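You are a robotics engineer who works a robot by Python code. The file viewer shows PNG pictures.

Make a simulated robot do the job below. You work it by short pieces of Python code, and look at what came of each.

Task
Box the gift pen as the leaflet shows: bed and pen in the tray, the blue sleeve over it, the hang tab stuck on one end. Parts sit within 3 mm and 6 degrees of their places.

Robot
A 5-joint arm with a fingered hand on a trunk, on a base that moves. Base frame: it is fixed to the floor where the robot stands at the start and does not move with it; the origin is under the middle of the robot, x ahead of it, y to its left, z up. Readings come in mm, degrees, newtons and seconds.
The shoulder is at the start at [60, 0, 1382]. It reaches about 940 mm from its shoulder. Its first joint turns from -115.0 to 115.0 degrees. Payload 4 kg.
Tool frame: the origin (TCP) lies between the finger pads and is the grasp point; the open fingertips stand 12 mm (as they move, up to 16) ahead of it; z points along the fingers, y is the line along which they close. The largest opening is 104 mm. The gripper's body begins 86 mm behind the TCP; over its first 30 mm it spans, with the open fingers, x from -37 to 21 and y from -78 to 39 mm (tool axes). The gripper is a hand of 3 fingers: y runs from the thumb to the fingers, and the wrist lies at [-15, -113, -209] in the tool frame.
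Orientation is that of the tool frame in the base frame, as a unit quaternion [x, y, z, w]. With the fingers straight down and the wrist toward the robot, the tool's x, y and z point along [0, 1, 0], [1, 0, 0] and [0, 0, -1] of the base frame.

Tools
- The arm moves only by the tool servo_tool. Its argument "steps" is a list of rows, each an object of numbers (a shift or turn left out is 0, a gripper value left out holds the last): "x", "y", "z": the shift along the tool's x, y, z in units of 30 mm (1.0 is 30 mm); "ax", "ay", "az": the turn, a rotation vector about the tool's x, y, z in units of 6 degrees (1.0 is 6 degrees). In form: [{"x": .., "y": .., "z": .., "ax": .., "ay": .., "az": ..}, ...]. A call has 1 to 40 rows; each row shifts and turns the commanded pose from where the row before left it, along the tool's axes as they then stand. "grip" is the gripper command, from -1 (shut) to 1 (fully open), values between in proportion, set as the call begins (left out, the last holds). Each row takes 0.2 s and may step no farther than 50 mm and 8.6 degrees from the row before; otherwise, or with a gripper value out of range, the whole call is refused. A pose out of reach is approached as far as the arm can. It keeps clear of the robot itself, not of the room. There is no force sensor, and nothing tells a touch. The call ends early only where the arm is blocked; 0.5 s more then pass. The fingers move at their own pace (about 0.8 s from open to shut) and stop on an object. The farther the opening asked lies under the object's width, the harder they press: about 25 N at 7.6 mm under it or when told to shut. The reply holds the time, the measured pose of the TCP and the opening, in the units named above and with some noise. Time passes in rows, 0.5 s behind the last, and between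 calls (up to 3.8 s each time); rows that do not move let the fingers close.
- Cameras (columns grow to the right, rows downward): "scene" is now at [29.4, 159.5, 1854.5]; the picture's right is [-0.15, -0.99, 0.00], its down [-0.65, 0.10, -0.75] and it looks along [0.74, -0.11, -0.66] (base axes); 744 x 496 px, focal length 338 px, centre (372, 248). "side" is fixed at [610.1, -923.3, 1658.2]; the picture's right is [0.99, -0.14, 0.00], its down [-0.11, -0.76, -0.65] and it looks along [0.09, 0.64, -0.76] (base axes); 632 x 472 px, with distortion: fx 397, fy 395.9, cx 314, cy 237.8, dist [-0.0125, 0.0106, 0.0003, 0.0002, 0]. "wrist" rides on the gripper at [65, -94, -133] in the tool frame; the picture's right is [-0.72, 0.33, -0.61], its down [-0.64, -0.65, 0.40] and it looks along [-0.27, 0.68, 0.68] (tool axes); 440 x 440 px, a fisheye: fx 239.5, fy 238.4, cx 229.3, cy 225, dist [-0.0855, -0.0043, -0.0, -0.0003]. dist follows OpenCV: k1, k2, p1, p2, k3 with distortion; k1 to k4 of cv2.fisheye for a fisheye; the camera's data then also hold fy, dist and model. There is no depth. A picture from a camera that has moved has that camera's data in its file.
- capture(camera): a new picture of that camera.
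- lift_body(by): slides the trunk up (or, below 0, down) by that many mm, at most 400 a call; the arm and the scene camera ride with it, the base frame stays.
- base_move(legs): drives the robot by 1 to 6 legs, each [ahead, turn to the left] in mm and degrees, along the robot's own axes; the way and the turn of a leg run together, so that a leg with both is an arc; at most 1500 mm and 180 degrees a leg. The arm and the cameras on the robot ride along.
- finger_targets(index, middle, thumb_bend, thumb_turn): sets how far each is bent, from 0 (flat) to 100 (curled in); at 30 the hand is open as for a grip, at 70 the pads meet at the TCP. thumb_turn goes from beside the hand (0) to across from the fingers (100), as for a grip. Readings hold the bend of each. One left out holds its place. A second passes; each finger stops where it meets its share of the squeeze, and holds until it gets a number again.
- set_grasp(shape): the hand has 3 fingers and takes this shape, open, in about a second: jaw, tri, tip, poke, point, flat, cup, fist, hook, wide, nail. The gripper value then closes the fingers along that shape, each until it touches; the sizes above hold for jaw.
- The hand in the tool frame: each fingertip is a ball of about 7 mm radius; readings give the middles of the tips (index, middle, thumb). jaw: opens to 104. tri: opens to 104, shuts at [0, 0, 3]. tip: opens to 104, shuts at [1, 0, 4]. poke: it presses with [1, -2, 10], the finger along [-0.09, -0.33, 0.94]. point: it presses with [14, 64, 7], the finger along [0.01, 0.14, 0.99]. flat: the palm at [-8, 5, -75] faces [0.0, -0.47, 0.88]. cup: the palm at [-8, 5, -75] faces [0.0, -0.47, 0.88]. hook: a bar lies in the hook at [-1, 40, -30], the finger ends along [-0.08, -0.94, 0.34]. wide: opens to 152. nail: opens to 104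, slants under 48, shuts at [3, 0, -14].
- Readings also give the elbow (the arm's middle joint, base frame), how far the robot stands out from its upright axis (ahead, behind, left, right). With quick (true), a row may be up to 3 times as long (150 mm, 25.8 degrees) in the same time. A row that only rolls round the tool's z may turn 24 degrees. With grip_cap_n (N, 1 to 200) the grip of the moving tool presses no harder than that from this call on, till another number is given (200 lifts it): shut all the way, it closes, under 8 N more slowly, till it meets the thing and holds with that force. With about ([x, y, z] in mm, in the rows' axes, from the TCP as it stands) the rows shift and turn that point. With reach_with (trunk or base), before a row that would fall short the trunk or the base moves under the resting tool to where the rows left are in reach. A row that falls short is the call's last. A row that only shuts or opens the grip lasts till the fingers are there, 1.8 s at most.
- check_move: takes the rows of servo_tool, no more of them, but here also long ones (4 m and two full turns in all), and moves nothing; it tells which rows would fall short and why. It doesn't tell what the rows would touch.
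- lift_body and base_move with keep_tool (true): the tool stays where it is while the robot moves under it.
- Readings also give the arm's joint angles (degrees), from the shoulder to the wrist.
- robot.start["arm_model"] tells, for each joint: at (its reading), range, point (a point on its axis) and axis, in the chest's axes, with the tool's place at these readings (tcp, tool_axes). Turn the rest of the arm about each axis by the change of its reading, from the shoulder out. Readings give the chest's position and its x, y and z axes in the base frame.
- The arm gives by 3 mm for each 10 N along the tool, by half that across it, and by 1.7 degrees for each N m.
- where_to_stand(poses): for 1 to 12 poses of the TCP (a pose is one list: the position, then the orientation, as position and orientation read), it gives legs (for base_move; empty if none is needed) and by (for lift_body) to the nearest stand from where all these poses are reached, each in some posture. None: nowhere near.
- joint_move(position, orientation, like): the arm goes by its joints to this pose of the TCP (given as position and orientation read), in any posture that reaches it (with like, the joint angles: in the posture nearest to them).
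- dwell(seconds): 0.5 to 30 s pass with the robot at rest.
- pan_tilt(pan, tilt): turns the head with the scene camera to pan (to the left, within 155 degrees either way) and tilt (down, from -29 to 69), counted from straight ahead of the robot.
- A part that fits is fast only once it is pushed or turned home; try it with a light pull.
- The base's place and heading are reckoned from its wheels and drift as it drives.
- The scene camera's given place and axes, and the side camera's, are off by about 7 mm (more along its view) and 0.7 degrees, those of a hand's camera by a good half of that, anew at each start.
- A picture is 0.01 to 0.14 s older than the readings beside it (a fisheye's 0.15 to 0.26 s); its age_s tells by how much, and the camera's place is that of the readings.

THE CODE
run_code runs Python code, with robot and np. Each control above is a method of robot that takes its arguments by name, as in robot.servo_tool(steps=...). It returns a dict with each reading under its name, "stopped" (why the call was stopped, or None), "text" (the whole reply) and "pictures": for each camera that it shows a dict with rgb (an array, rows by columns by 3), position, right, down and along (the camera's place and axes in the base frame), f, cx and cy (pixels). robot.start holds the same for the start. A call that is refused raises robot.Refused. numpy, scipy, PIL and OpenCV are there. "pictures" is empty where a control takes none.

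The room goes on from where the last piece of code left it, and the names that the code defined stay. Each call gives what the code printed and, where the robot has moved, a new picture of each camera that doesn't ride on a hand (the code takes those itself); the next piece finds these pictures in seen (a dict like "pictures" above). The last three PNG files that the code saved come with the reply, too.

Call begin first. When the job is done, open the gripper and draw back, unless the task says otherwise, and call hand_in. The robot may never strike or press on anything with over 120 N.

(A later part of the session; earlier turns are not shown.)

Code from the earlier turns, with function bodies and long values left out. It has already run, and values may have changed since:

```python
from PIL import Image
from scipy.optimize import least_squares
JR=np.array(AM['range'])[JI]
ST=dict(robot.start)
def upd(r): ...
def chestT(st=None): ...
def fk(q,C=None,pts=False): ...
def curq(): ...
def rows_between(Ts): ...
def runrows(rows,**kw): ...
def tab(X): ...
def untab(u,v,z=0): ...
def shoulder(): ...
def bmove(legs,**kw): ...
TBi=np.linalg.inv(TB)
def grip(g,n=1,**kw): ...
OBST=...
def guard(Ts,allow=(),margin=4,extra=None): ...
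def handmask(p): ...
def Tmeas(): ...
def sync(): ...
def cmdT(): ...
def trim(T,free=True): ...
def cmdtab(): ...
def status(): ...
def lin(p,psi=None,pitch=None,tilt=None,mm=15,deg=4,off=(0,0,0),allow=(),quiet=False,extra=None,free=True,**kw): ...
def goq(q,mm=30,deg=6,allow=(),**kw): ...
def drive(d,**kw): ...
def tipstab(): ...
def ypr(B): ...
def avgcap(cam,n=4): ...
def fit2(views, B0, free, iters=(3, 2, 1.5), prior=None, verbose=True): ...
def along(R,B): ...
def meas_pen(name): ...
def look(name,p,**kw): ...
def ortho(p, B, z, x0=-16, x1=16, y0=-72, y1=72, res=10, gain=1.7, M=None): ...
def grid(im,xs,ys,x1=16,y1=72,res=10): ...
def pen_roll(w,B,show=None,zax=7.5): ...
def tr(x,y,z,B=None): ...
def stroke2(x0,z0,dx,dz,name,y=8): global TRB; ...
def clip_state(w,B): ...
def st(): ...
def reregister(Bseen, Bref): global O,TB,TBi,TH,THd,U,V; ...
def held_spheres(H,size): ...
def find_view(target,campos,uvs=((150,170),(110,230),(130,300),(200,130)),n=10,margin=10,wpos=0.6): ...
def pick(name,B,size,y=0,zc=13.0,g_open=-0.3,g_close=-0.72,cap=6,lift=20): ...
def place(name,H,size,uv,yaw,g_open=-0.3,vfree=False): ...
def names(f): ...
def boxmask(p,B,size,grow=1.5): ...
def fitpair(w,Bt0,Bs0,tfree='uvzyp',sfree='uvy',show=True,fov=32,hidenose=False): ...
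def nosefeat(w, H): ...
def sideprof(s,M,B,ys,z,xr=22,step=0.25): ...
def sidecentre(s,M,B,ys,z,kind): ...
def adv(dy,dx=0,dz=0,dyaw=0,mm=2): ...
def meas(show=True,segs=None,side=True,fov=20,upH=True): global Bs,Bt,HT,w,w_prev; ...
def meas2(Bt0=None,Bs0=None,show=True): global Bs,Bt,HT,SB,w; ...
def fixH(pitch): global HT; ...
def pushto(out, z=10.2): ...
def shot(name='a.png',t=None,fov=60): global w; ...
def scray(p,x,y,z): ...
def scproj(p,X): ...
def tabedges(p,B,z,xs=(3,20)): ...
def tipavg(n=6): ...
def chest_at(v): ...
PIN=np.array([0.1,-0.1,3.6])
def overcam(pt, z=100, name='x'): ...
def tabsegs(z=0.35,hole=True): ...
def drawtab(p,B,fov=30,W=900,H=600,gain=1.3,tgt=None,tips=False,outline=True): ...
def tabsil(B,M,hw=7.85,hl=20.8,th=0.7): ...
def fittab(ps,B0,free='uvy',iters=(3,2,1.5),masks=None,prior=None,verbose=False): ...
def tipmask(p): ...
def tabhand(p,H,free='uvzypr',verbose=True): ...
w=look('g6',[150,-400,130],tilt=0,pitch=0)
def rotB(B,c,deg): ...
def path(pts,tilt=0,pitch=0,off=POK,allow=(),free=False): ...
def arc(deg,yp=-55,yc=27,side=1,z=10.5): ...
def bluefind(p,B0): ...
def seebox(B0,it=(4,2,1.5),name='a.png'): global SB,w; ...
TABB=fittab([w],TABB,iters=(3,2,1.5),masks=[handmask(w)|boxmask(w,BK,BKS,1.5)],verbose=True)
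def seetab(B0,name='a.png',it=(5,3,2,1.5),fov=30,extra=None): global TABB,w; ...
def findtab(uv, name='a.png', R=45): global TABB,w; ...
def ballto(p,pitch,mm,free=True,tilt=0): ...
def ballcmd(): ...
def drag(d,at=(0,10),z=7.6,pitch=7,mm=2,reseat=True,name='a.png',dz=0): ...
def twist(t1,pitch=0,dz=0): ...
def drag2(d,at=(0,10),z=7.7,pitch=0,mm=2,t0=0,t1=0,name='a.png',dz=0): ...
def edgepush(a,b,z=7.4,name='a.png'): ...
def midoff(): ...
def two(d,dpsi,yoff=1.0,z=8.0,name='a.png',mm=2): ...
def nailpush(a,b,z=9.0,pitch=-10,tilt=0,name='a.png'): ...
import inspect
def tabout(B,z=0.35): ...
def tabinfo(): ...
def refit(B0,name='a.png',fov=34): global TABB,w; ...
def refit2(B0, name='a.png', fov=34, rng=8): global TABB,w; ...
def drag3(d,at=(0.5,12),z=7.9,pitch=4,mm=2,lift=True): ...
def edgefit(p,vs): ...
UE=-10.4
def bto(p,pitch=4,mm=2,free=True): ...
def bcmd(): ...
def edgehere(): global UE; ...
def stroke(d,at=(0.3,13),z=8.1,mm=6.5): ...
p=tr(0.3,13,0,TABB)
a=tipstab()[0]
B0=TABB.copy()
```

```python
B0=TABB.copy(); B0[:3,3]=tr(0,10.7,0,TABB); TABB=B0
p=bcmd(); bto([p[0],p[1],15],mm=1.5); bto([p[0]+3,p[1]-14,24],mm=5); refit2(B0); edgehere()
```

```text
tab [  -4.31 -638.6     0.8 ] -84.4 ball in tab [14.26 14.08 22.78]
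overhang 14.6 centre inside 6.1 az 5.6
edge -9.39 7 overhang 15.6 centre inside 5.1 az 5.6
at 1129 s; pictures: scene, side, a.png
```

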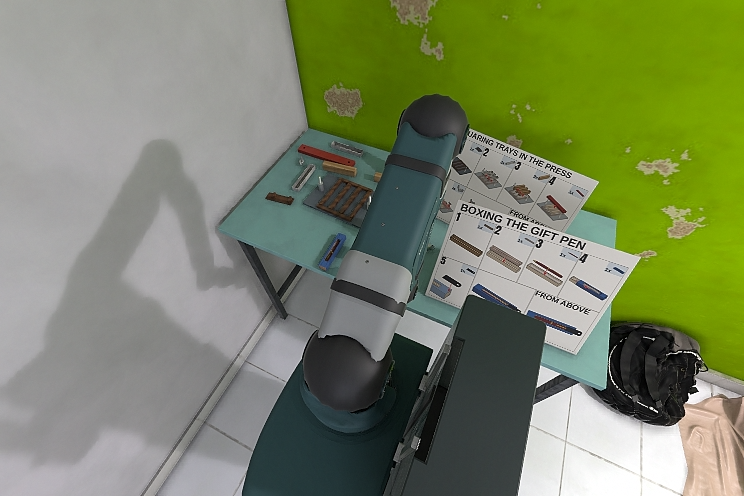

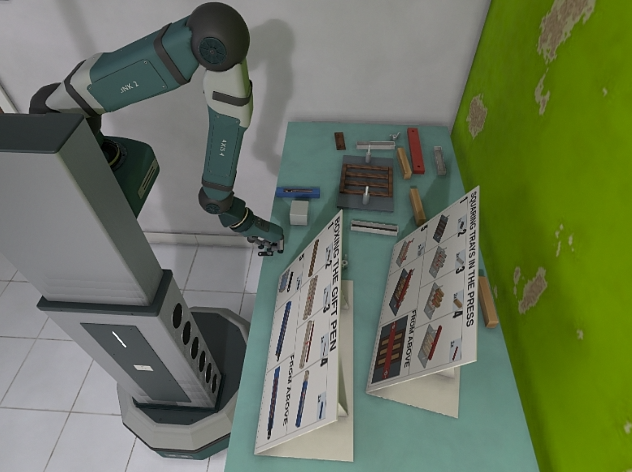

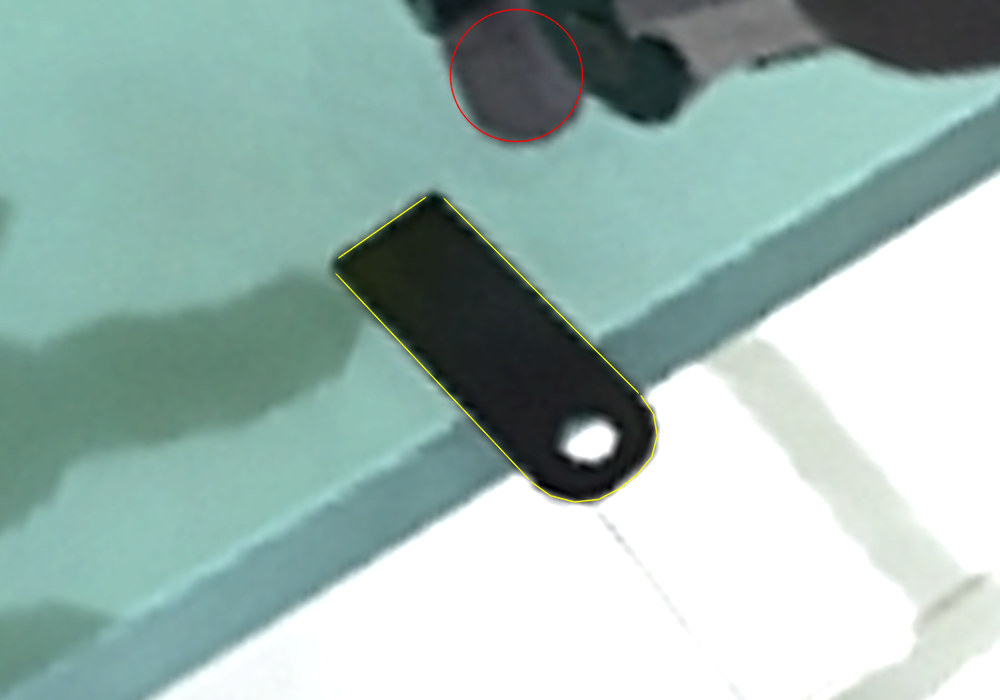

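```python
stroke([-3.7,-0.3],mm=3.7)
```

```text
ball [  10.8 -637.2   10.3] -> [   6.  -637.7    9.5]
resync [ 0.58 11.01 -6.8 ]
tab [  -6.55 -638.44    0.8 ] -84.2 ball in tab [ 2.8   9.88 17.28]
overhang 17.8 centre inside 2.8 az 5.8
edge -10.25 7 overhang 17.0 centre inside 3.7 az 5.8
at 1136 s; pictures: scene, side, a.png
```

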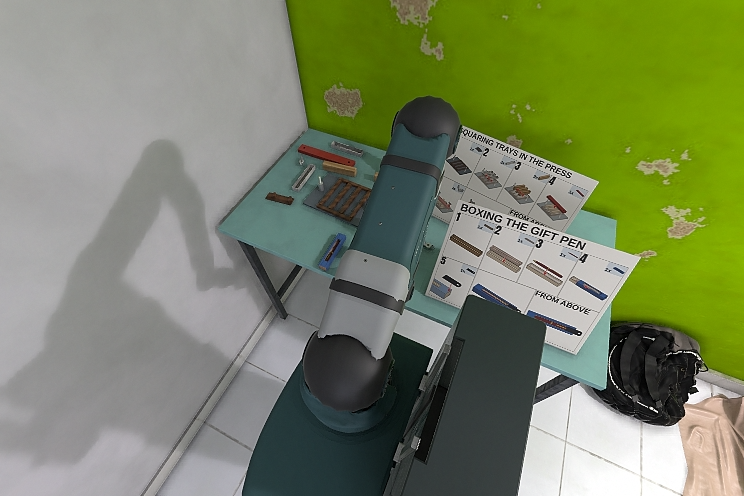

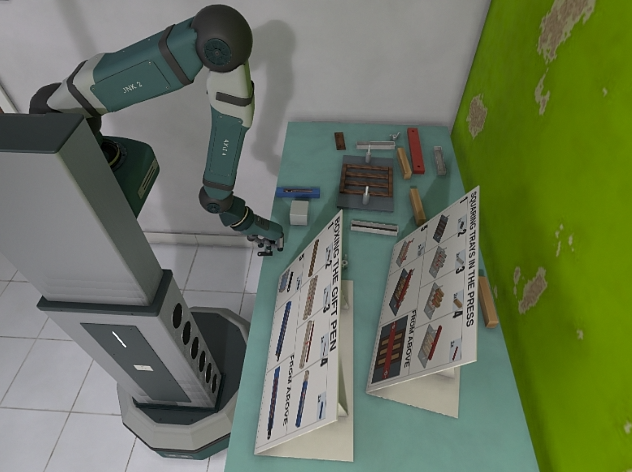

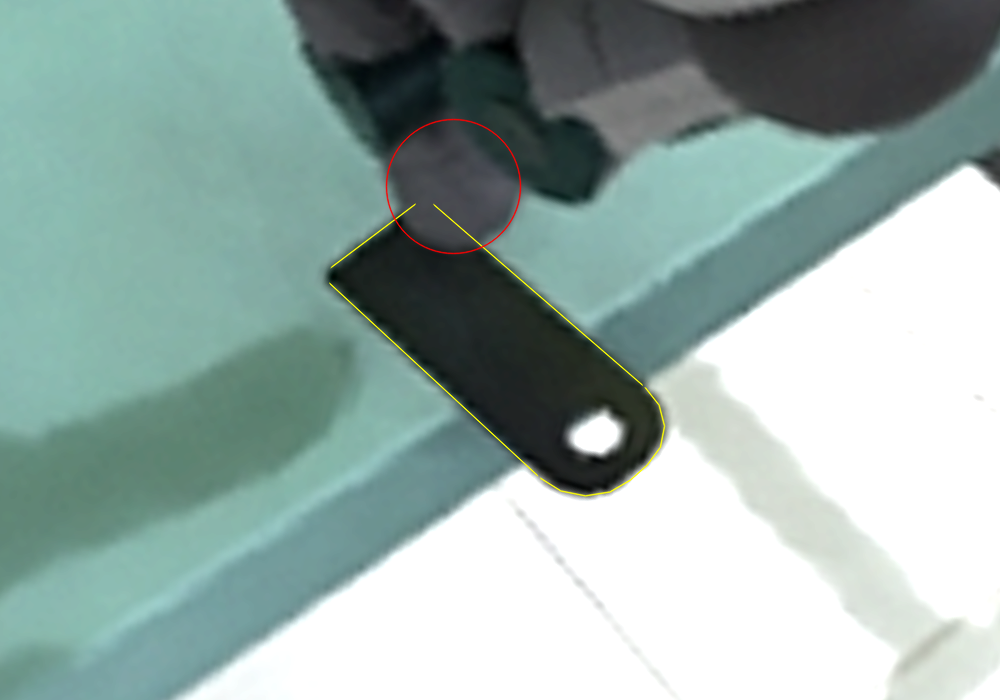

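```python
status(); print(ST['text'][:600])
```

```text
t 1135.7 tcp [   7.01 -643.21   20.06] ang [ 3.6   4.12 -0.06] | cmd [   7.01 -643.21   20.06] q [ 85.8  60.5 137.9 -51.3  -0.1] gap 0.0
t: 0.0
position: [334.9, 17.0, 953.9]
orientation: [0.707, 0.708, 0.001, -0.001]
finger_gap: 103.7
shape: jaw
bend: [30.0, 30.0, 30.0, 97.0]
fingertips: [[5.5, 58.4, 2.5], [-12.0, 59.0, 3.6], [0.2, -58.9, 1.6]]
joint angles: [-0.4, 67.3, 0.0, 146.5, 0.0, -70.8, 0.4]
elbow: [387.2, 1.8, 1477.9]
trunk travel left (down, up): [-895.0, 95.0]
robot x, y, heading: [0.2, 2.9, -0.0]
stands out: [457.0, 286.0, 326.0, 326.0]
chest position: [0.9, 0.1, 1382.2]
chest axes: [[1.0, 0.0, 0.0], [0.0, 1.0, -0.0001], [0.0, 0.0001, 1.0]]
head pan, tilt: [-8.6, 41.2]
at 1136 s; pictures: none, as the robot has not moved
```

```python
bto([bcmd()[0],bcmd()[1],45],mm=4); bto([40,-640,120],mm=12); status()
print(tab(shoulder()),ST['trunk travel left (down, up)'],JR); print({k:(v[0][:3,3].round(0),v[1]) for k,v in OBST.items()})
```

```text
t 1139.8 tcp [  41.6  -641.27  123.69] ang [3.55 4.03 0.01] | cmd [  41.09 -641.86  123.14] q [ 85.8  38.1 142.7 -33.8   0. ] gap 0.0
[-326.95 -679.62  450.8 ] [-764.0, 226.0] [[-112.  112.]
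 [ -18.  155.]
 [   2.  147.]
 [-115.  115.]
 [-172.  172.]]
{'table': (array([ 290., -614.,  -24.]), [600, 1230, 25]), 'block': (array([  78., -499.,    1.]), array([48.6, 57.8, 44.7])), 'plate': (array([ 282., -333.,    1.]), [175, 252, 22]), 'post1': (array([ 282., -232.,    1.]), [20, 20, 75]), 'post2': (array([ 268., -436.,    1.]), [20, 20, 75]), 'pen': (array([ 196., -119.,    1.]), [32, 100, 4]), 'gray1': (array([ 312., -140.,    1.]), [140, 30, 20]), 'gray2': (array([ 290., -545.,    1.]), [140, 30, 20]), 'wood1': (array([ 395., -245.,    1.]), [24, 135, 30]), 'wood2': (array([ 420., -450.,    1.]), [24, 135, 30]), 'red': (array([ 450., -160.,    1.]), [38, 240, 22]), 'wall': (array([   0.,   75., -800.]), [3000, 100, 2500]), 'backwall': (array([ 650., -600., -800.]), [100, 3000, 2500]), 'leaf1': (array([ 140., -935.,    1.]), [200, 430, 280]), 'leaf2': (array([ 420., -850.,    1.]), [200, 440, 280]), 'gray3': (array([ 520., -215.,    1.]), [30, 140, 20]), 'sleeve': (array([  66., -397.,    1.]), array([ 27.2 , 134.8 ,  17.15])), 'tab': (array([  -7., -638.,    1.]), array([15.7, 41.6,  0.7])), 'nut': (array([ 212., -668.,    1.]), [36, 36, 20])}
at 1140 s; pictures: scene, side
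```

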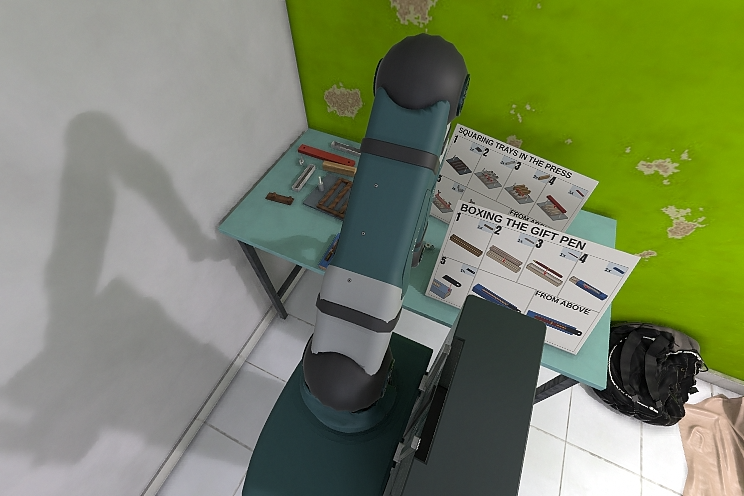

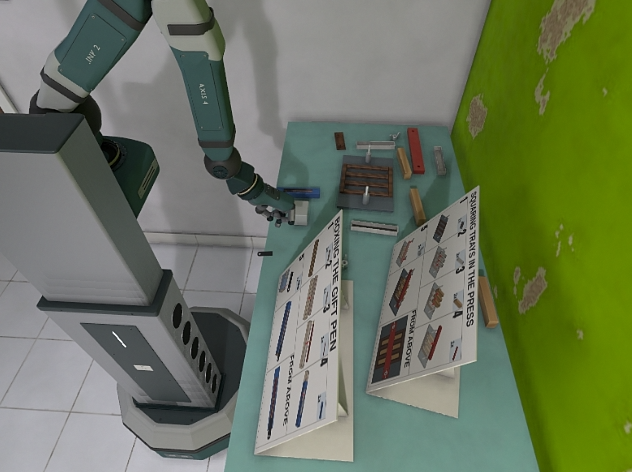

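```python
def solveH(p,j5,el=0,q0=None,C=None,off=PIN):
    # level hand: 'off' goes to p (table frame), the roll joint is given, el = rise of the tool's z
    X=untab(*p); q0=np.array([88,60,90,40.]) if q0 is None else np.array(q0[:4],float)
    def f(x):
        F=fk(np.r_[x,j5],C); return np.r_[F[:3,3]+F[:3,:3]@np.array(off,float)-X,5*(np.degrees(np.arcsin(F[2,2]))-el)]
    s=least_squares(f,np.clip(q0,JR[:4,0]+.1,JR[:4,1]-.1),bounds=(JR[:4,0],JR[:4,1])); return np.r_[s.x,j5],np.linalg.norm(f(s.x))
def chest_for(u,v,z):
    C=chestT().copy(); C[:3,3]+=untab(u,v,z)-shoulder(); return C
for us in (-680,-720,-760,-800):
  for zs in (50,150,250,350):
    C=chest_for(us,-640,zs); o=[]
    for j5,q0,p in((0,[88,90,90,-90],[-21,-640,1.2]),(171,[88,60,90,-20],[-13,-560,18.3])):
        q,e=solveH(p,j5,0,q0,C); F,P=fk(q,C,True); F=TBi@F
        o.append('%s e%.1f y%s elbow%s'%(q.round(0),e,F[:3,1].round(2),tab(P[2]).round(0)))
    print(us,zs,*o)
```

```text
-680 50 [  91.   55.  107. -109.    0.] e0.0 y[-0. -0.  1.] elbow[-380. -647.  213.] [ 82.  24. 109.  -7. 171.] e0.0 y[ 0.03 -0.12 -0.99] elbow[-508. -617.  344.]
-680 150 [  91.   71.   97. -115.    0.] e0.0 y[-0. -0.  1.] elbow[-347. -648.  226.] [ 82.  36. 110. -20. 171.] e0.0 y[ 0.03 -0.12 -0.99] elbow[-453. -610.  403.]
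-680 250 [  91.   87.   81. -115.    0.] e4.1 y[ 0.01 -0.    1.  ] elbow[-339. -648.  229.] [ 82.  50. 107. -30. 171.] e0.0 y[ 0.03 -0.12 -0.99] elbow[-399. -602.  440.]
-680 350 [  91.  106.   58. -112.    0.] e0.0 y[-0. -0.  1.] elbow[-365. -647.  220.] [ 82.  65.  99. -37. 171.] e0.0 y[ 0.03 -0.12 -0.99] elbow[-359. -597.  459.]
-720 50 [  91.   58.   98. -103.    0.] e0.0 y[-0. -0.  1.] elbow[-412. -647.  197.] [ 82.  30. 100.  -3. 171.] e0.0 y[ 0.03 -0.12 -0.99] elbow[-521. -615.  327.]
-720 150 [  91.   73.   88. -108.    0.] e0.0 y[-0. -0.  1.] elbow[-384. -647.  211.] [ 82.  40. 101. -15. 171.] e0.0 y[ 0.03 -0.12 -0.99] elbow[-474. -609.  384.]
-720 250 [  91.   90.   72. -109.    0.] e0.0 y[-0. -0.  1.] elbow[-381. -647.  213.] [ 82.  53.  98. -25. 171.] e0.0 y[ 0.03 -0.12 -0.99] elbow[-428. -603.  423.]
-720 350 [  91.  111.   44. -102.    0.] e0.0 y[-0. -0.  1.] elbow[-416. -647.  194.] [ 82.  68.  90. -31. 171.] e0.0 y[ 0.03 -0.12 -0.99] elbow[-394. -599.  443.]
-760 50 [ 90.  62.  88. -97.   0.] e0.0 y[-0. -0.  1.] elbow[-443. -647.  177.] [ 82.  35.  90.   1. 171.] e0.0 y[ 0.03 -0.12 -0.99] elbow[-535. -613.  305.]
-760 150 [  90.   77.   78. -101.    0.] e0.0 y[-0. -0.  1.] elbow[-421. -647.  191.] [ 82.  45.  92. -10. 171.] e0.0 y[ 0.03 -0.12 -0.99] elbow[-495. -608.  363.]
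-760 250 [  90.   94.   60. -101.    0.] e0.0 y[-0. -0.  1.] elbow[-424. -647.  190.] [ 83.  57.  88. -19. 171.] e0.0 y[ 0.03 -0.12 -0.99] elbow[-456. -604.  401.]
-760 350 [ 90. 125.  12. -84.   0.] e1.8 y[ 0. -0.  1.] elbow[-503. -645.  125.] [ 83.  72.  80. -25. 171.] e0.0 y[ 0.03 -0.12 -0.99] elbow[-429. -600.  422.]
-800 50 [ 90.  66.  77. -91.   0.] e0.0 y[-0. -0.  1.] elbow[-474. -646.  152.] [ 83.  42.  79.   6. 171.] e0.0 y[ 0.03 -0.12 -0.99] elbow[-549. -611.  279.]
-800 150 [ 90.  81.  66. -94.   0.] e0.0 y[-0. -0.  1.] elbow[-459. -647.  165.] [ 83.  51.  81.  -5. 171.] e0.0 y[ 0.03 -0.12 -0.99] elbow[-516. -608.  336.]
-800 250 [ 90. 100.  44. -91.   0.] e0.0 y[-0. -0.  1.] elbow[-473. -646.  153.] [ 83.  62.  77. -13. 171.] e0.0 y[ 0.03 -0.12 -0.99] elbow[-484. -604.  375.]
-800 350 [ 90. 123.  12. -79.   0.] e26.0 y[ 0.05 -0.    1.  ] elbow[-534. -645.  136.] [ 83.  76.  68. -18. 171.] e0.0 y[ 0.03 -0.12 -0.99] elbow[-464. -602.  394.]
at 1140 s; pictures: none, as the robot has not moved
```

```python
lin([60,-640,170],tilt=0,pitch=0,mm=20)
upd(robot.lift_body(by=190)); sync(); status()
bmove([[0,-90],[-445,0],[0,90]]); upd(robot.dwell(seconds=0.5)); sync()
drive(-600-tab(shoulder())[1]); status()
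```

```text
t 1140.8 tcp [  58.99 -638.81  170.19] ang [ 3.46 -0.06  0.14] | cmd [  59.75 -639.7   170.05] q [ 85.7  29.4 144.5 -30.9   0.2] gap 0.0
t 1143.7 tcp [  58.26 -639.08  360.25] ang [ 3.46 -0.    0.14] | cmd [  58.26 -639.08  360.25] q [ 85.7  29.3 144.5 -30.8   0.2] gap 0.0
base tab [-778.8  -727.08] hd 86.97931269404258 shoulder [-775.15 -668.24  640.4 ] tcp [-386.33 -642.37  359.6 ]
base tab [-778.24 -659.39] hd 86.97931269404258 shoulder [-771.19 -599.85  640.25] tcp [-384.41 -576.74  359.4 ]
t 1156.5 tcp [-384.33 -575.07  359.91] ang [ 1.63 -0.   -0.17] | cmd [-384.33 -575.07  359.91] q [ 85.7  29.2 144.5 -30.7  -0.3] gap 0.0
at 1156 s; pictures: scene, side
```

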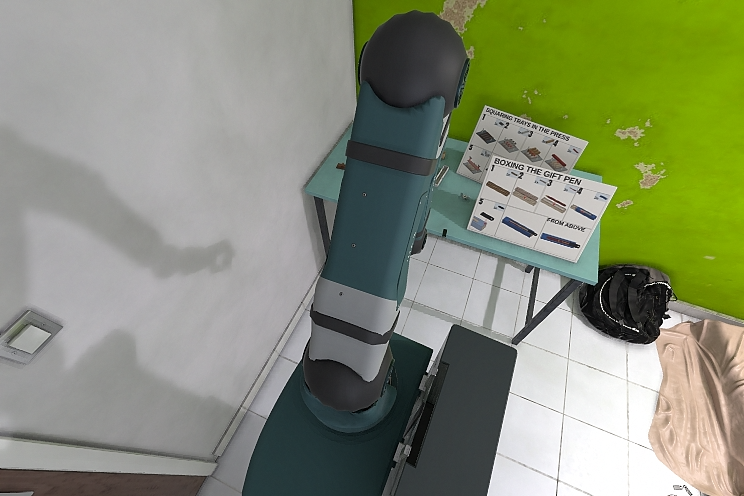

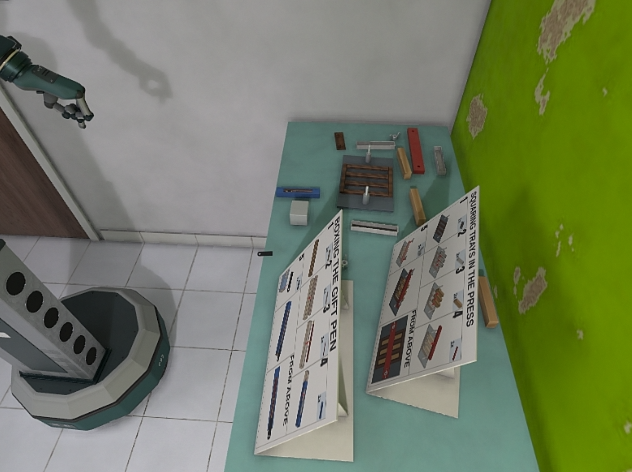

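```python
upd(robot.lift_body(by=-400)); upd(robot.lift_body(by=-70)); sync(); status(); print(tab(shoulder()))
upd(robot.set_grasp(shape='tip'))
for j5 in (171,-171,0):
    q,e=solveH([-90,-620,40],j5,0,[88,60,90,-20]); F=TBi@fk(q); print(q,e,F[:3,:3].round(3))
```

```text
t 1163.4 tcp [-383.87 -574.38 -109.42] ang [ 1.64  0.   -0.13] | cmd [-383.87 -574.38 -109.42] q [ 85.6  29.6 144.4 -31.   -0.2] gap 0.0
[-771.53 -599.72  171.9 ]
[ 88.    37.02 108.19 -18.55 171.  ] 2.619875552606677e-13 [[ 0.08  0.01  1.  ]
 [-0.99 -0.12  0.08]
 [ 0.13 -0.99 -0.  ]]
[  87.01   36.82  107.66  -17.82 -171.  ] 3.6690128360411595e-13 [[-0.09  0.01  1.  ]
 [-0.99  0.12 -0.09]
 [-0.12 -0.99  0.  ]]
[  90.05   69.56   93.72 -110.28    0.  ] 2.1870705828243636e-13 [[ 0.05 -0.    1.  ]
 [ 1.   -0.   -0.05]
 [ 0.    1.    0.  ]]
at 1164 s; pictures: scene, side
```

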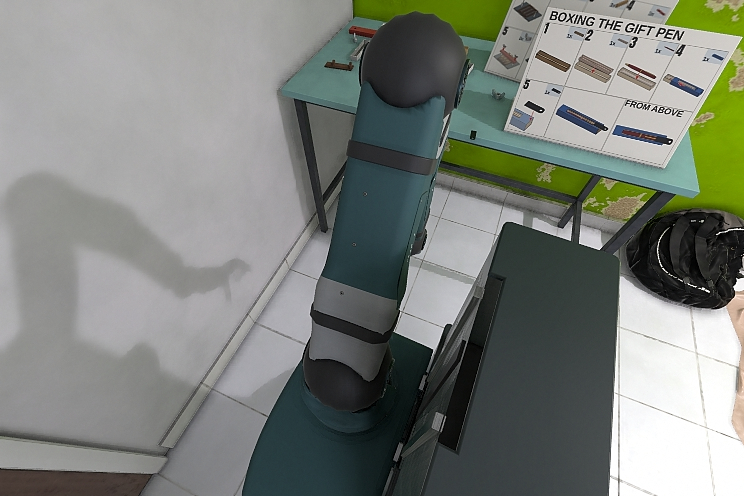

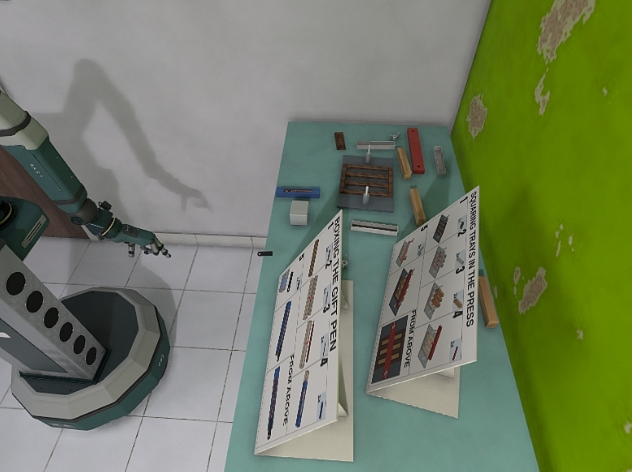

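```python
grip(-0.45,3)
q,e=solveH([-120,-600,40],-170,0,[88,60,90,-20]); print(q,e); goq(q,mm=25,deg=7)
w=avgcap('wrist',2); Image.fromarray(w['rgb']).resize((880,880)).save('a.png')
Image.fromarray(drawtab(w,TABB,30,1000,700,gain=1.3)).save('b.png')
```

```text
gap 26.6 bend [59.0, 93.0, 60.0, 100.0] tips [[0.8, 20.8, 3.7], [-9.1, -3.7, -46.6], [0.2, -21.8, 2.5]] 
[  85.2    33.52  114.21  -21.16 -170.  ] 3.0743802569438927e-13
t 1172.1 tcp [-124.15 -598.77   40.76] ang [ 87.57  82.14 -88.42] | cmd [-124.15 -598.77   40.76] q [  85.2   33.3  114.2  -20.7 -170.2] gap 26.9
at 1172 s; pictures: scene, side, a.png, b.png
```

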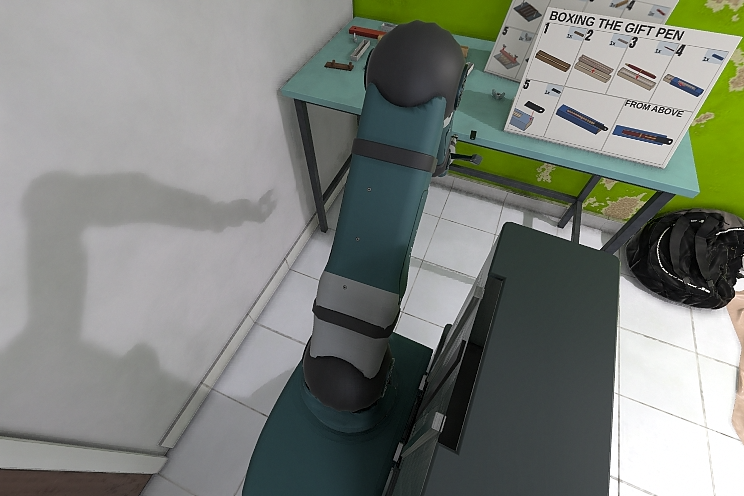

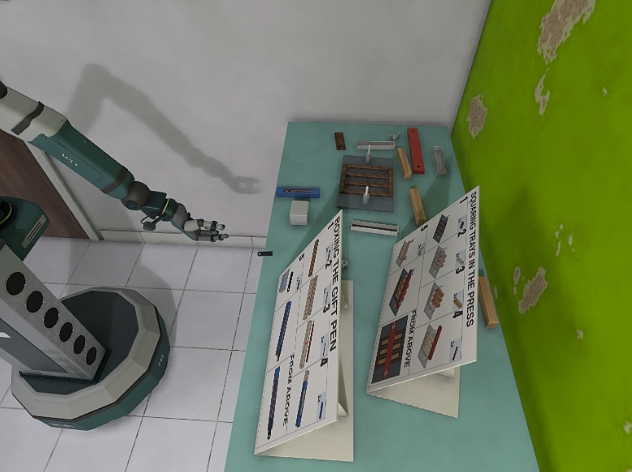

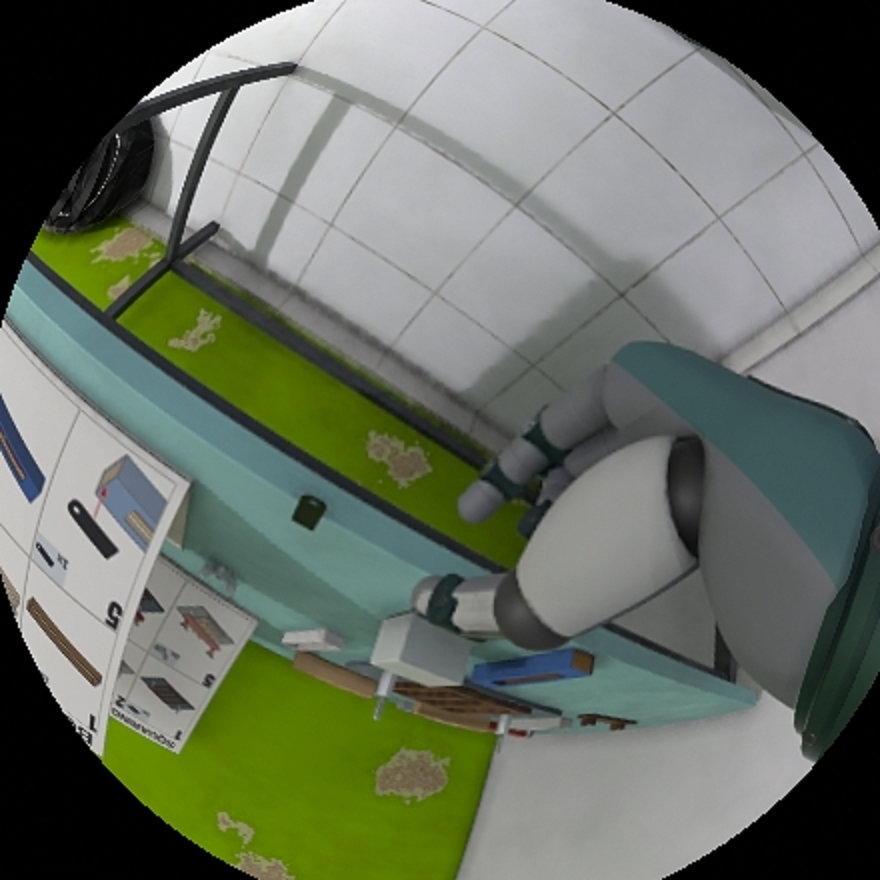

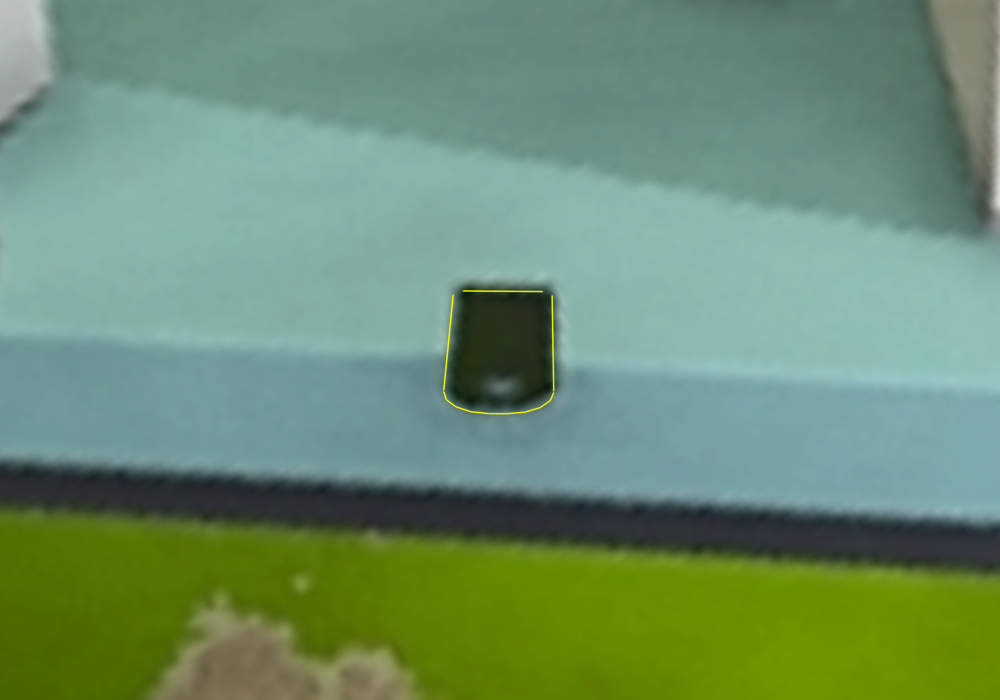

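```python
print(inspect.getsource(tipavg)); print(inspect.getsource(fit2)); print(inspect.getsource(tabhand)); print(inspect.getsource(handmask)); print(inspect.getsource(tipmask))
ims=[]
for cap in (4,8,14):
    grip(-1,6,grip_cap_n=cap); t=tipavg(); print(cap,t,'dist',np.linalg.norm(t[0]-t[2]))
    w=avgcap('wrist',1); T=TBi@w['Tm']; ims.append(drawtab(w,TABB,16,600,600,gain=1.5,tgt=T[:3,3]+T[:3,:3]@PIN,tips=True,outline=False))
Image.fromarray(np.hstack(ims)).save('a.png')
```

```text
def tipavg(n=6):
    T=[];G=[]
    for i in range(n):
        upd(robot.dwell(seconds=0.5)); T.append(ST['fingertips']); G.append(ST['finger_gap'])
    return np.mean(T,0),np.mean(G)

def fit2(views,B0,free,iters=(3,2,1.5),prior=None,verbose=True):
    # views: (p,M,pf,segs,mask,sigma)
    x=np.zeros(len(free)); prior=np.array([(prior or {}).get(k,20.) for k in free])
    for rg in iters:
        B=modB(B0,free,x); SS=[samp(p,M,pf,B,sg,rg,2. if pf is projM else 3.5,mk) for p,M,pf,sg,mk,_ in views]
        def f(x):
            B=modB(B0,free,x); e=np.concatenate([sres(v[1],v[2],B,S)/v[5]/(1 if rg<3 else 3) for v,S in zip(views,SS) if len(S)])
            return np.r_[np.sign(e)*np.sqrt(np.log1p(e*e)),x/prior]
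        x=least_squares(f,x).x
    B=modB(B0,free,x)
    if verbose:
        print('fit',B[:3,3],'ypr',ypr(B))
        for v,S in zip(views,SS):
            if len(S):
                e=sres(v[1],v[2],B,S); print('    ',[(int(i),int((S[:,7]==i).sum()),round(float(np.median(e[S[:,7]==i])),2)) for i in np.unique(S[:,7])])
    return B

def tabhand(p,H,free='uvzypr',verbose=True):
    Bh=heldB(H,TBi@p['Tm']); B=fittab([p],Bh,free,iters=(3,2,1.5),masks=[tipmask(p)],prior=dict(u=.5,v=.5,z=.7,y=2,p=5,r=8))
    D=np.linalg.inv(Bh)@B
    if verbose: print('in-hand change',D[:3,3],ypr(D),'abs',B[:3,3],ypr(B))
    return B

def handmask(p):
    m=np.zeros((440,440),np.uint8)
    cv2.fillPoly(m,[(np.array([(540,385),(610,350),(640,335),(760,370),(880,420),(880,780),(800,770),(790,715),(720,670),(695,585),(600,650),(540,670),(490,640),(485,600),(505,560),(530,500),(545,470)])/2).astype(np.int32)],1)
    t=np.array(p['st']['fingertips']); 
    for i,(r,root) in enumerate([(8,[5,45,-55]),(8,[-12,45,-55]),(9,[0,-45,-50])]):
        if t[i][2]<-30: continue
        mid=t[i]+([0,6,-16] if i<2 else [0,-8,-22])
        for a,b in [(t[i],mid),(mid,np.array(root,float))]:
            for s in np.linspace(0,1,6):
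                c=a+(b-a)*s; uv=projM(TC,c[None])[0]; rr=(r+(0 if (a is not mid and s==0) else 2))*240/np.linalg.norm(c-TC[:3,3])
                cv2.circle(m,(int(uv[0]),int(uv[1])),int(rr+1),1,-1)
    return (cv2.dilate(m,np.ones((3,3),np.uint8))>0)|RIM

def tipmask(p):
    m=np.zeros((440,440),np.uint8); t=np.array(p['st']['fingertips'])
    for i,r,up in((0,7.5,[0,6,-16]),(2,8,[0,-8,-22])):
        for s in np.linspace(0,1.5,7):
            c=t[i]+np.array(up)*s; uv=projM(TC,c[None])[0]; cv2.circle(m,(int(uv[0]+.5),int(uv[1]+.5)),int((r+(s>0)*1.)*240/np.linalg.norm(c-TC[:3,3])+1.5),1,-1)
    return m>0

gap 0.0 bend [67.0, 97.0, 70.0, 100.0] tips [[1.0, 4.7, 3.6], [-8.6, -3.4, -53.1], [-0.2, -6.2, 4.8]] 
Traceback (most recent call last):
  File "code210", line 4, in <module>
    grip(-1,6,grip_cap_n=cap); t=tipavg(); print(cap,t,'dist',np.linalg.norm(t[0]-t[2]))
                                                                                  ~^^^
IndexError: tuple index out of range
at 1179 s; pictures: scene, side
```

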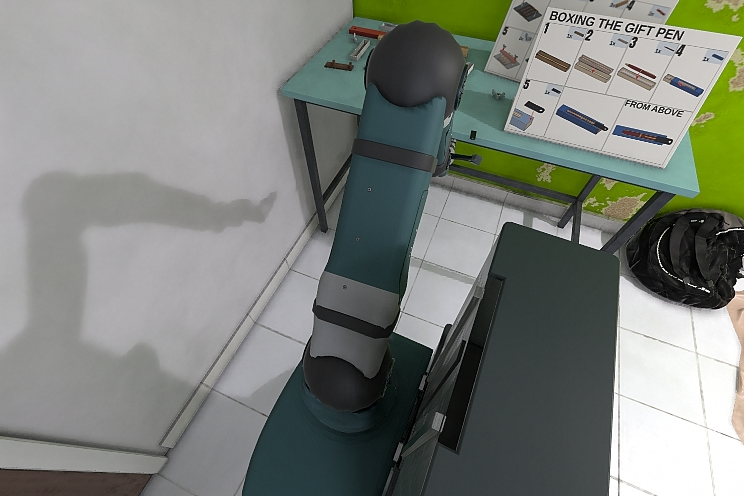

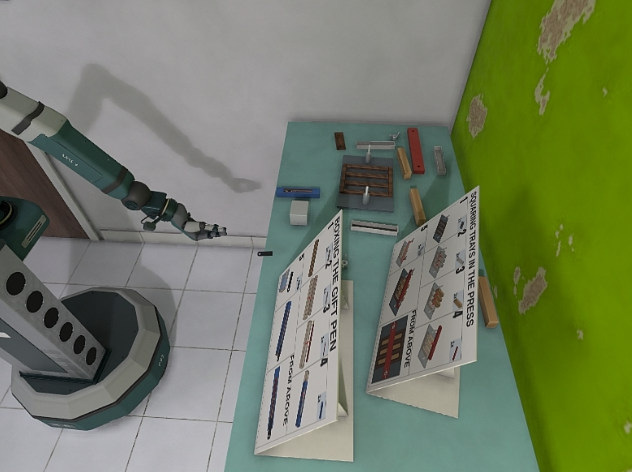

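```python
ims=[]
for g,cap in ((-1,4),(-1,10),(-0.9,10)):
    grip(g,4,grip_cap_n=cap); t,gp=tipavg(3); print(g,cap,t.round(1).tolist(),'dist',np.linalg.norm(t[0]-t[2]).round(1),gp)
    w=avgcap('wrist',1); T=TBi@w['Tm']; ims.append(drawtab(w,TABB,16,600,600,gain=1.5,tgt=T[:3,3]+T[:3,:3]@PIN,tips=True,outline=False))
Image.fromarray(np.hstack(ims)).save('a.png')
```

```text
gap 0.0 bend [69.0, 93.0, 70.0, 100.0] tips [[2.3, 2.1, 3.6], [-9.3, -4.6, -48.1], [-1.0, -7.3, 4.0]] 
-1 4 [[2.3, 2.1, 3.6], [-9.3, -4.6, -48.1], [-1.0, -7.3, 4.0]] dist 10.0 0.0
gap 0.0 bend [69.0, 99.0, 70.0, 100.0] tips [[2.0, 4.7, 4.6], [-9.0, -3.6, -56.6], [-1.3, -5.4, 2.7]] 
-1 10 [[4.6, 3.4, 3.9], [-9.3, -2.9, -56.8], [-2.2, -4.7, 2.9]] dist 10.7 0.0
gap 0.0 bend [64.0, 93.0, 68.0, 100.0] tips [[1.0, 8.4, 4.8], [-8.9, -3.7, -46.8], [-0.7, -11.4, 3.4]] 
-0.9 10 [[1.3, 7.5, 4.7], [-8.9, -3.7, -46.8], [-0.7, -11.4, 3.4]] dist 19.1 0.0
at 1199 s; pictures: scene, side, a.png
```

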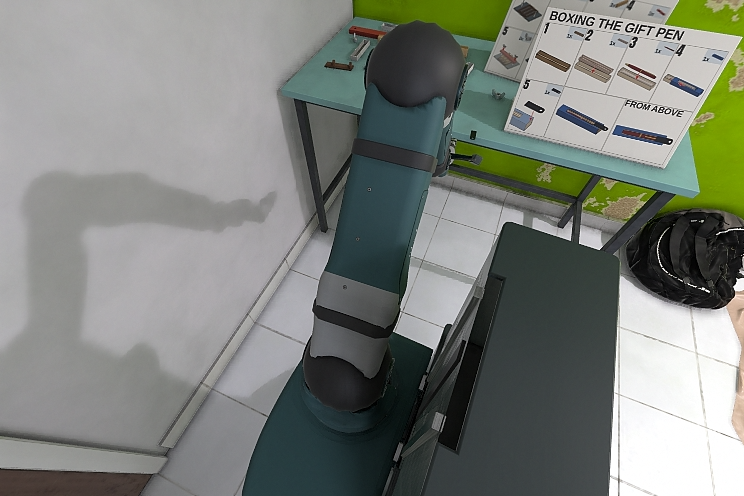

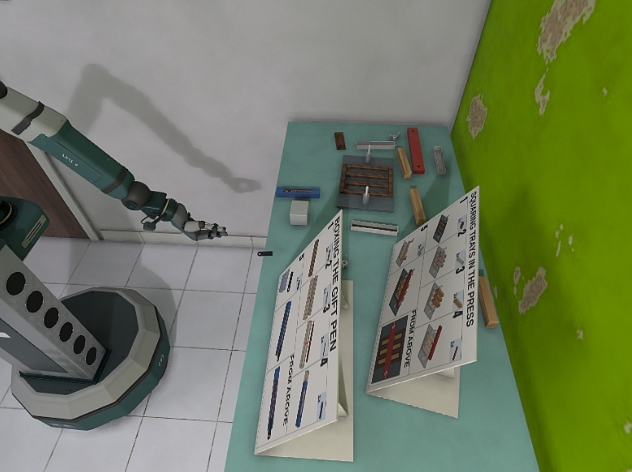

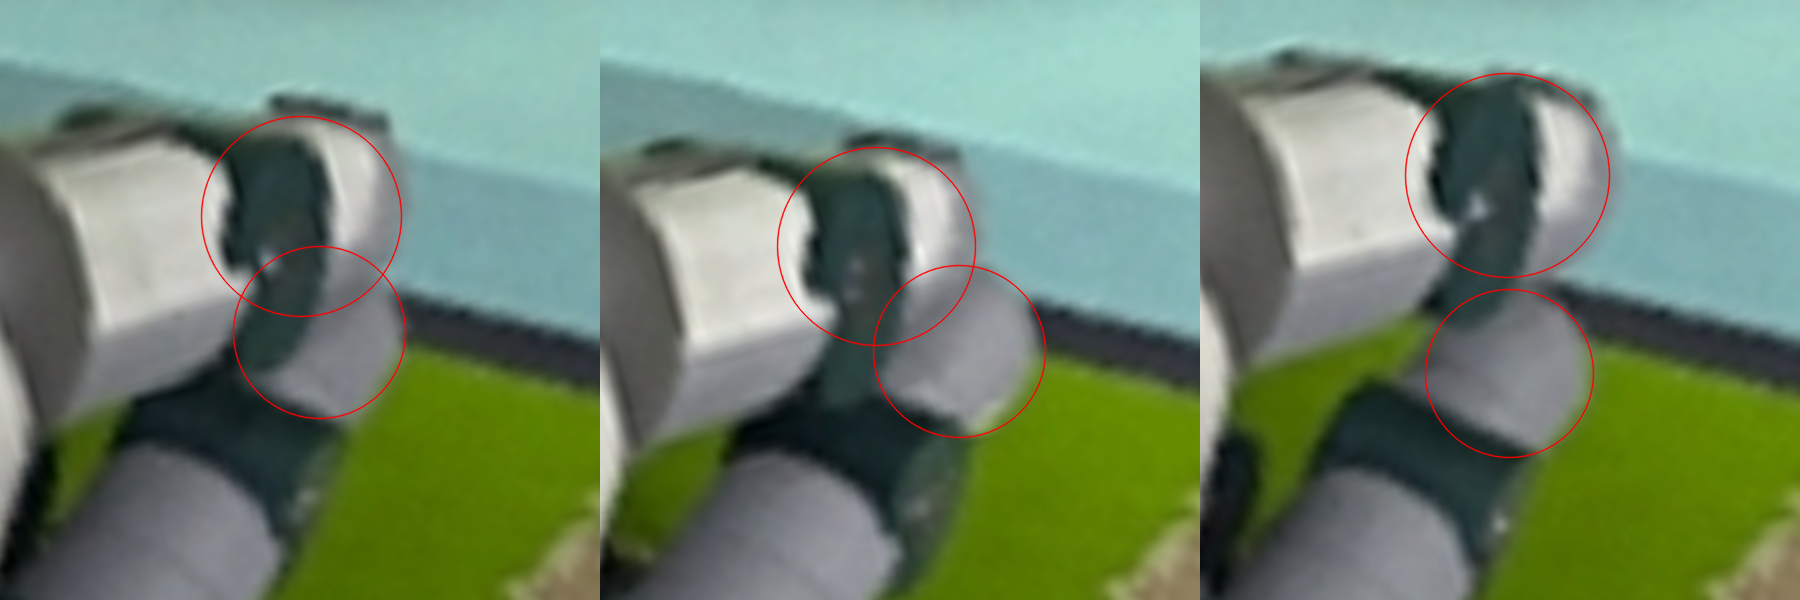

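```python
def tl():
    t=np.array(ST['fingertips']); return 't%.1f idx%s th%s d%.1f bend%s'%(ST['t'],t[0],t[2],np.linalg.norm(t[0]-t[2]),ST['bend'])
for cap in (1,2):
    upd(robot.servo_tool(steps=[{}]*3,grip=-0.75,grip_cap_n=200)); print('open',tl())
    upd(robot.servo_tool(steps=[{}]*2,grip=-1,grip_cap_n=cap)); print(cap,tl())
    for s in (0.5,1,2,5,10): upd(robot.dwell(seconds=s)); print('   ',tl())
```

```text
open t1202.5 idx[ 0.1 12.9  4. ] th[  0.3 -15.    3.3] d27.9 bend[64.0, 93.0, 66.0, 100.0]
1 t1203.8 idx[1.3 5.5 4.1] th[ 0.3 -6.6  3.3] d12.2 bend[69.0, 94.0, 70.0, 100.0]
    t1204.3 idx[1.3 5.5 4.1] th[ 0.3 -6.6  3.3] d12.2 bend[69.0, 94.0, 70.0, 100.0]
    t1205.3 idx[1.3 5.5 4.1] th[ 0.3 -6.6  3.3] d12.2 bend[69.0, 94.0, 70.0, 100.0]
    t1207.3 idx[1.3 5.5 4.1] th[ 0.3 -6.6  3.3] d12.2 bend[69.0, 94.0, 70.0, 100.0]
    t1212.3 idx[1.3 5.5 4.1] th[ 0.3 -6.6  3.3] d12.2 bend[69.0, 94.0, 70.0, 100.0]
    t1222.3 idx[1.3 5.5 4.1] th[ 0.3 -6.6  3.3] d12.2 bend[69.0, 94.0, 70.0, 100.0]
open t1223.7 idx[ 0.  12.7  4.2] th[ -0.3 -14.9   2.1] d27.7 bend[65.0, 93.0, 65.0, 100.0]
2 t1225.0 idx[2.4 5.1 4.9] th[ 0.4 -5.4  4.3] d10.7 bend[67.0, 95.0, 70.0, 100.0]
    t1225.8 idx[0.7 5.  4.2] th[ 0.4 -5.4  4.3] d10.4 bend[67.0, 94.0, 70.0, 100.0]
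    t1227.0 idx[0.7 5.  4.2] th[ 0.4 -5.4  4.3] d10.4 bend[67.0, 94.0, 70.0, 100.0]
    t1229.3 idx[0.7 5.  4.2] th[ 0.4 -5.4  4.3] d10.4 bend[67.0, 94.0, 70.0, 100.0]
    t1234.5 idx[0.7 5.  4.2] th[-0.2 -7.2  3.9] d12.2 bend[68.0, 94.0, 70.0, 100.0]
    t1244.8 idx[0.6 3.4 4.4] th[-0.2 -7.2  3.9] d10.6 bend[68.0, 94.0, 70.0, 100.0]
at 1245 s; pictures: scene, side
```

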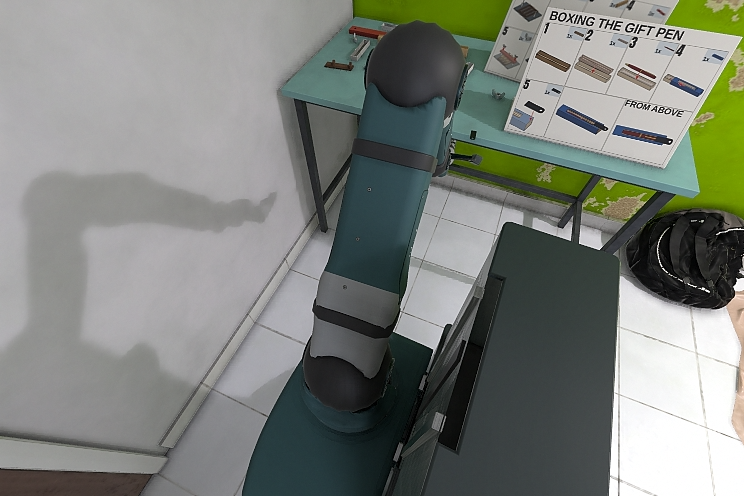

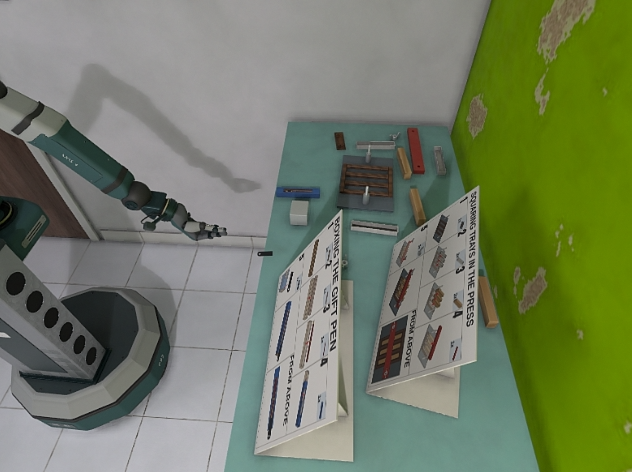

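```python
PIN2=np.array([0.6,-0.7,3.9]); HS=dict(j5=-171.,el=0.)
def pinch_cmd():
    T=cmdtab(); return T[:3,3]+T[:3,:3]@PIN2
def pinch_meas():
    T=TBi@Tmeas(); return T[:3,3]+T[:3,:3]@PIN2
def statH():
    T=TBi@Tmeas(); print('t',ST['t'],'pinch',pinch_meas().round(1),'cmd',pinch_cmd().round(1),'az %.1f el %.1f roll %.1f'%(np.degrees(np.arctan2(T[1,2],T[0,2])),np.degrees(np.arcsin(T[2,2])),np.degrees(np.arcsin(T[2,0]))),'q',curq())
def linH(p,el=None,j5=None,mm=10,deg=3,allow=('tab',),free=True,quiet=False,**kw):
    T=cmdtab(); p0=pinch_cmd(); e0=np.degrees(np.arcsin(T[2,2])); p=np.array(p,float); el=HS['el'] if el is None else el; j0=HS['j5']; j5=j0 if j5 is None else j5
    n=int(max(1,np.ceil(np.linalg.norm(p-p0)/mm),np.ceil(abs(el-e0)/deg),np.ceil(abs(j5-j0)/deg))); q=curq(); Ts=[cmdT()]
    for i in range(1,n+1):
        s=i/n; q,e=solveH(p0+(p-p0)*s,j0+(j5-j0)*s,e0+(el-e0)*s,q,off=PIN2); assert e<0.3,('out of reach',q,e); Ts.append(fk(q))
    guard(Ts,allow); r=runrows(rows_between(Ts)+[{}],**kw); HS.update(el=el,j5=j5)
    if r['stopped']: sync()
    else: trim(Ts[-1],free)
    if not quiet: statH()
    return r
grip(-0.55,3,grip_cap_n=2)
VW=[]
for p in ([-50,-600,45],[-55,-610,-25],[-48,-635,2]):
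    linH(p,mm=15); upd(robot.dwell(seconds=0.5)); VW.append(avgcap('wrist',2))
ims=[]
for p in VW:
    B=fittab([p],TABB,'uvy',iters=(4,3,2,1.5)); print(B[:3,3],ypr(B)[0].round(1),edgefit(p,[-615,-660,-675,-690])[:,1]); ims.append(drawtab(p,B,20,600,600))
B=fittab(VW,B,'uvzy',iters=(3,2,1.5),verbose=True)
Image.fromarray(np.hstack(ims)).save('a.png')
```

```text
gap 22.6 bend [61.0, 93.0, 61.0, 100.0] tips [[0.2, 17.9, 3.5], [-9.1, -2.9, -47.3], [0.3, -19.8, 2.9]] 
t 1249.9 pinch [ -49.6 -601.2   46.2] cmd [ -49.8 -600.6   45.6] az -3.9 el 0.0 roll -7.3 q [  85.5   40.7   98.7  -12.8 -170.9]
t 1251.8 pinch [ -55.5 -610.2  -26.4] cmd [ -55.2 -610.1  -25.5] az -4.5 el 0.1 roll -7.2 q [  86.3   49.1   98.4  -20.9 -171.1]
t 1253.3 pinch [ -47.9 -635.1    1. ] cmd [ -48.  -635.     1.8] az -6.4 el 0.0 roll -7.1 q [  88.2   46.5   97.2  -17.1 -171.2]
[  -5.08 -639.9     0.8 ] -84.6 [ -9.75 -10.   -12.   -11.75]
[  -4.67 -639.17    0.8 ] -84.8 [ -9.25 -12.75 -13.25 -13.5 ]
[  -6.51 -640.18    0.8 ] -84.6 [-11.   -13.75 -12.25 -13.75]
fit [  -5.12 -639.85    0.78] ypr [-84.63   0.     0.  ]
     [(0, 16, 0.14), (1, 16, -0.06), (2, 6, -0.05), (3, 1, 0.29), (4, 1, 0.26), (5, 1, 0.02), (6, 1, 0.01), (7, 1, 0.13), (8, 1, 0.06), (9, 1, 0.3), (10, 1, 0.27), (11, 1, -0.07)]
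     [(0, 16, -0.7), (1, 16, -0.73), (2, 6, 0.26), (3, 1, -0.66), (4, 1, -0.28), (5, 1, -0.04), (6, 1, 0.03), (7, 1, 0.18), (8, 1, 0.43), (9, 1, 0.37), (10, 1, 0.68), (11, 1, 0.86)]
     [(0, 7, 0.34), (1, 16, 0.17), (2, 6, -0.62), (6, 1, -0.74), (7, 1, -0.68), (8, 1, -0.85), (9, 1, -0.63), (10, 1, -0.3), (11, 1, -0.17)]
at 1254 s; pictures: scene, side, a.png
```

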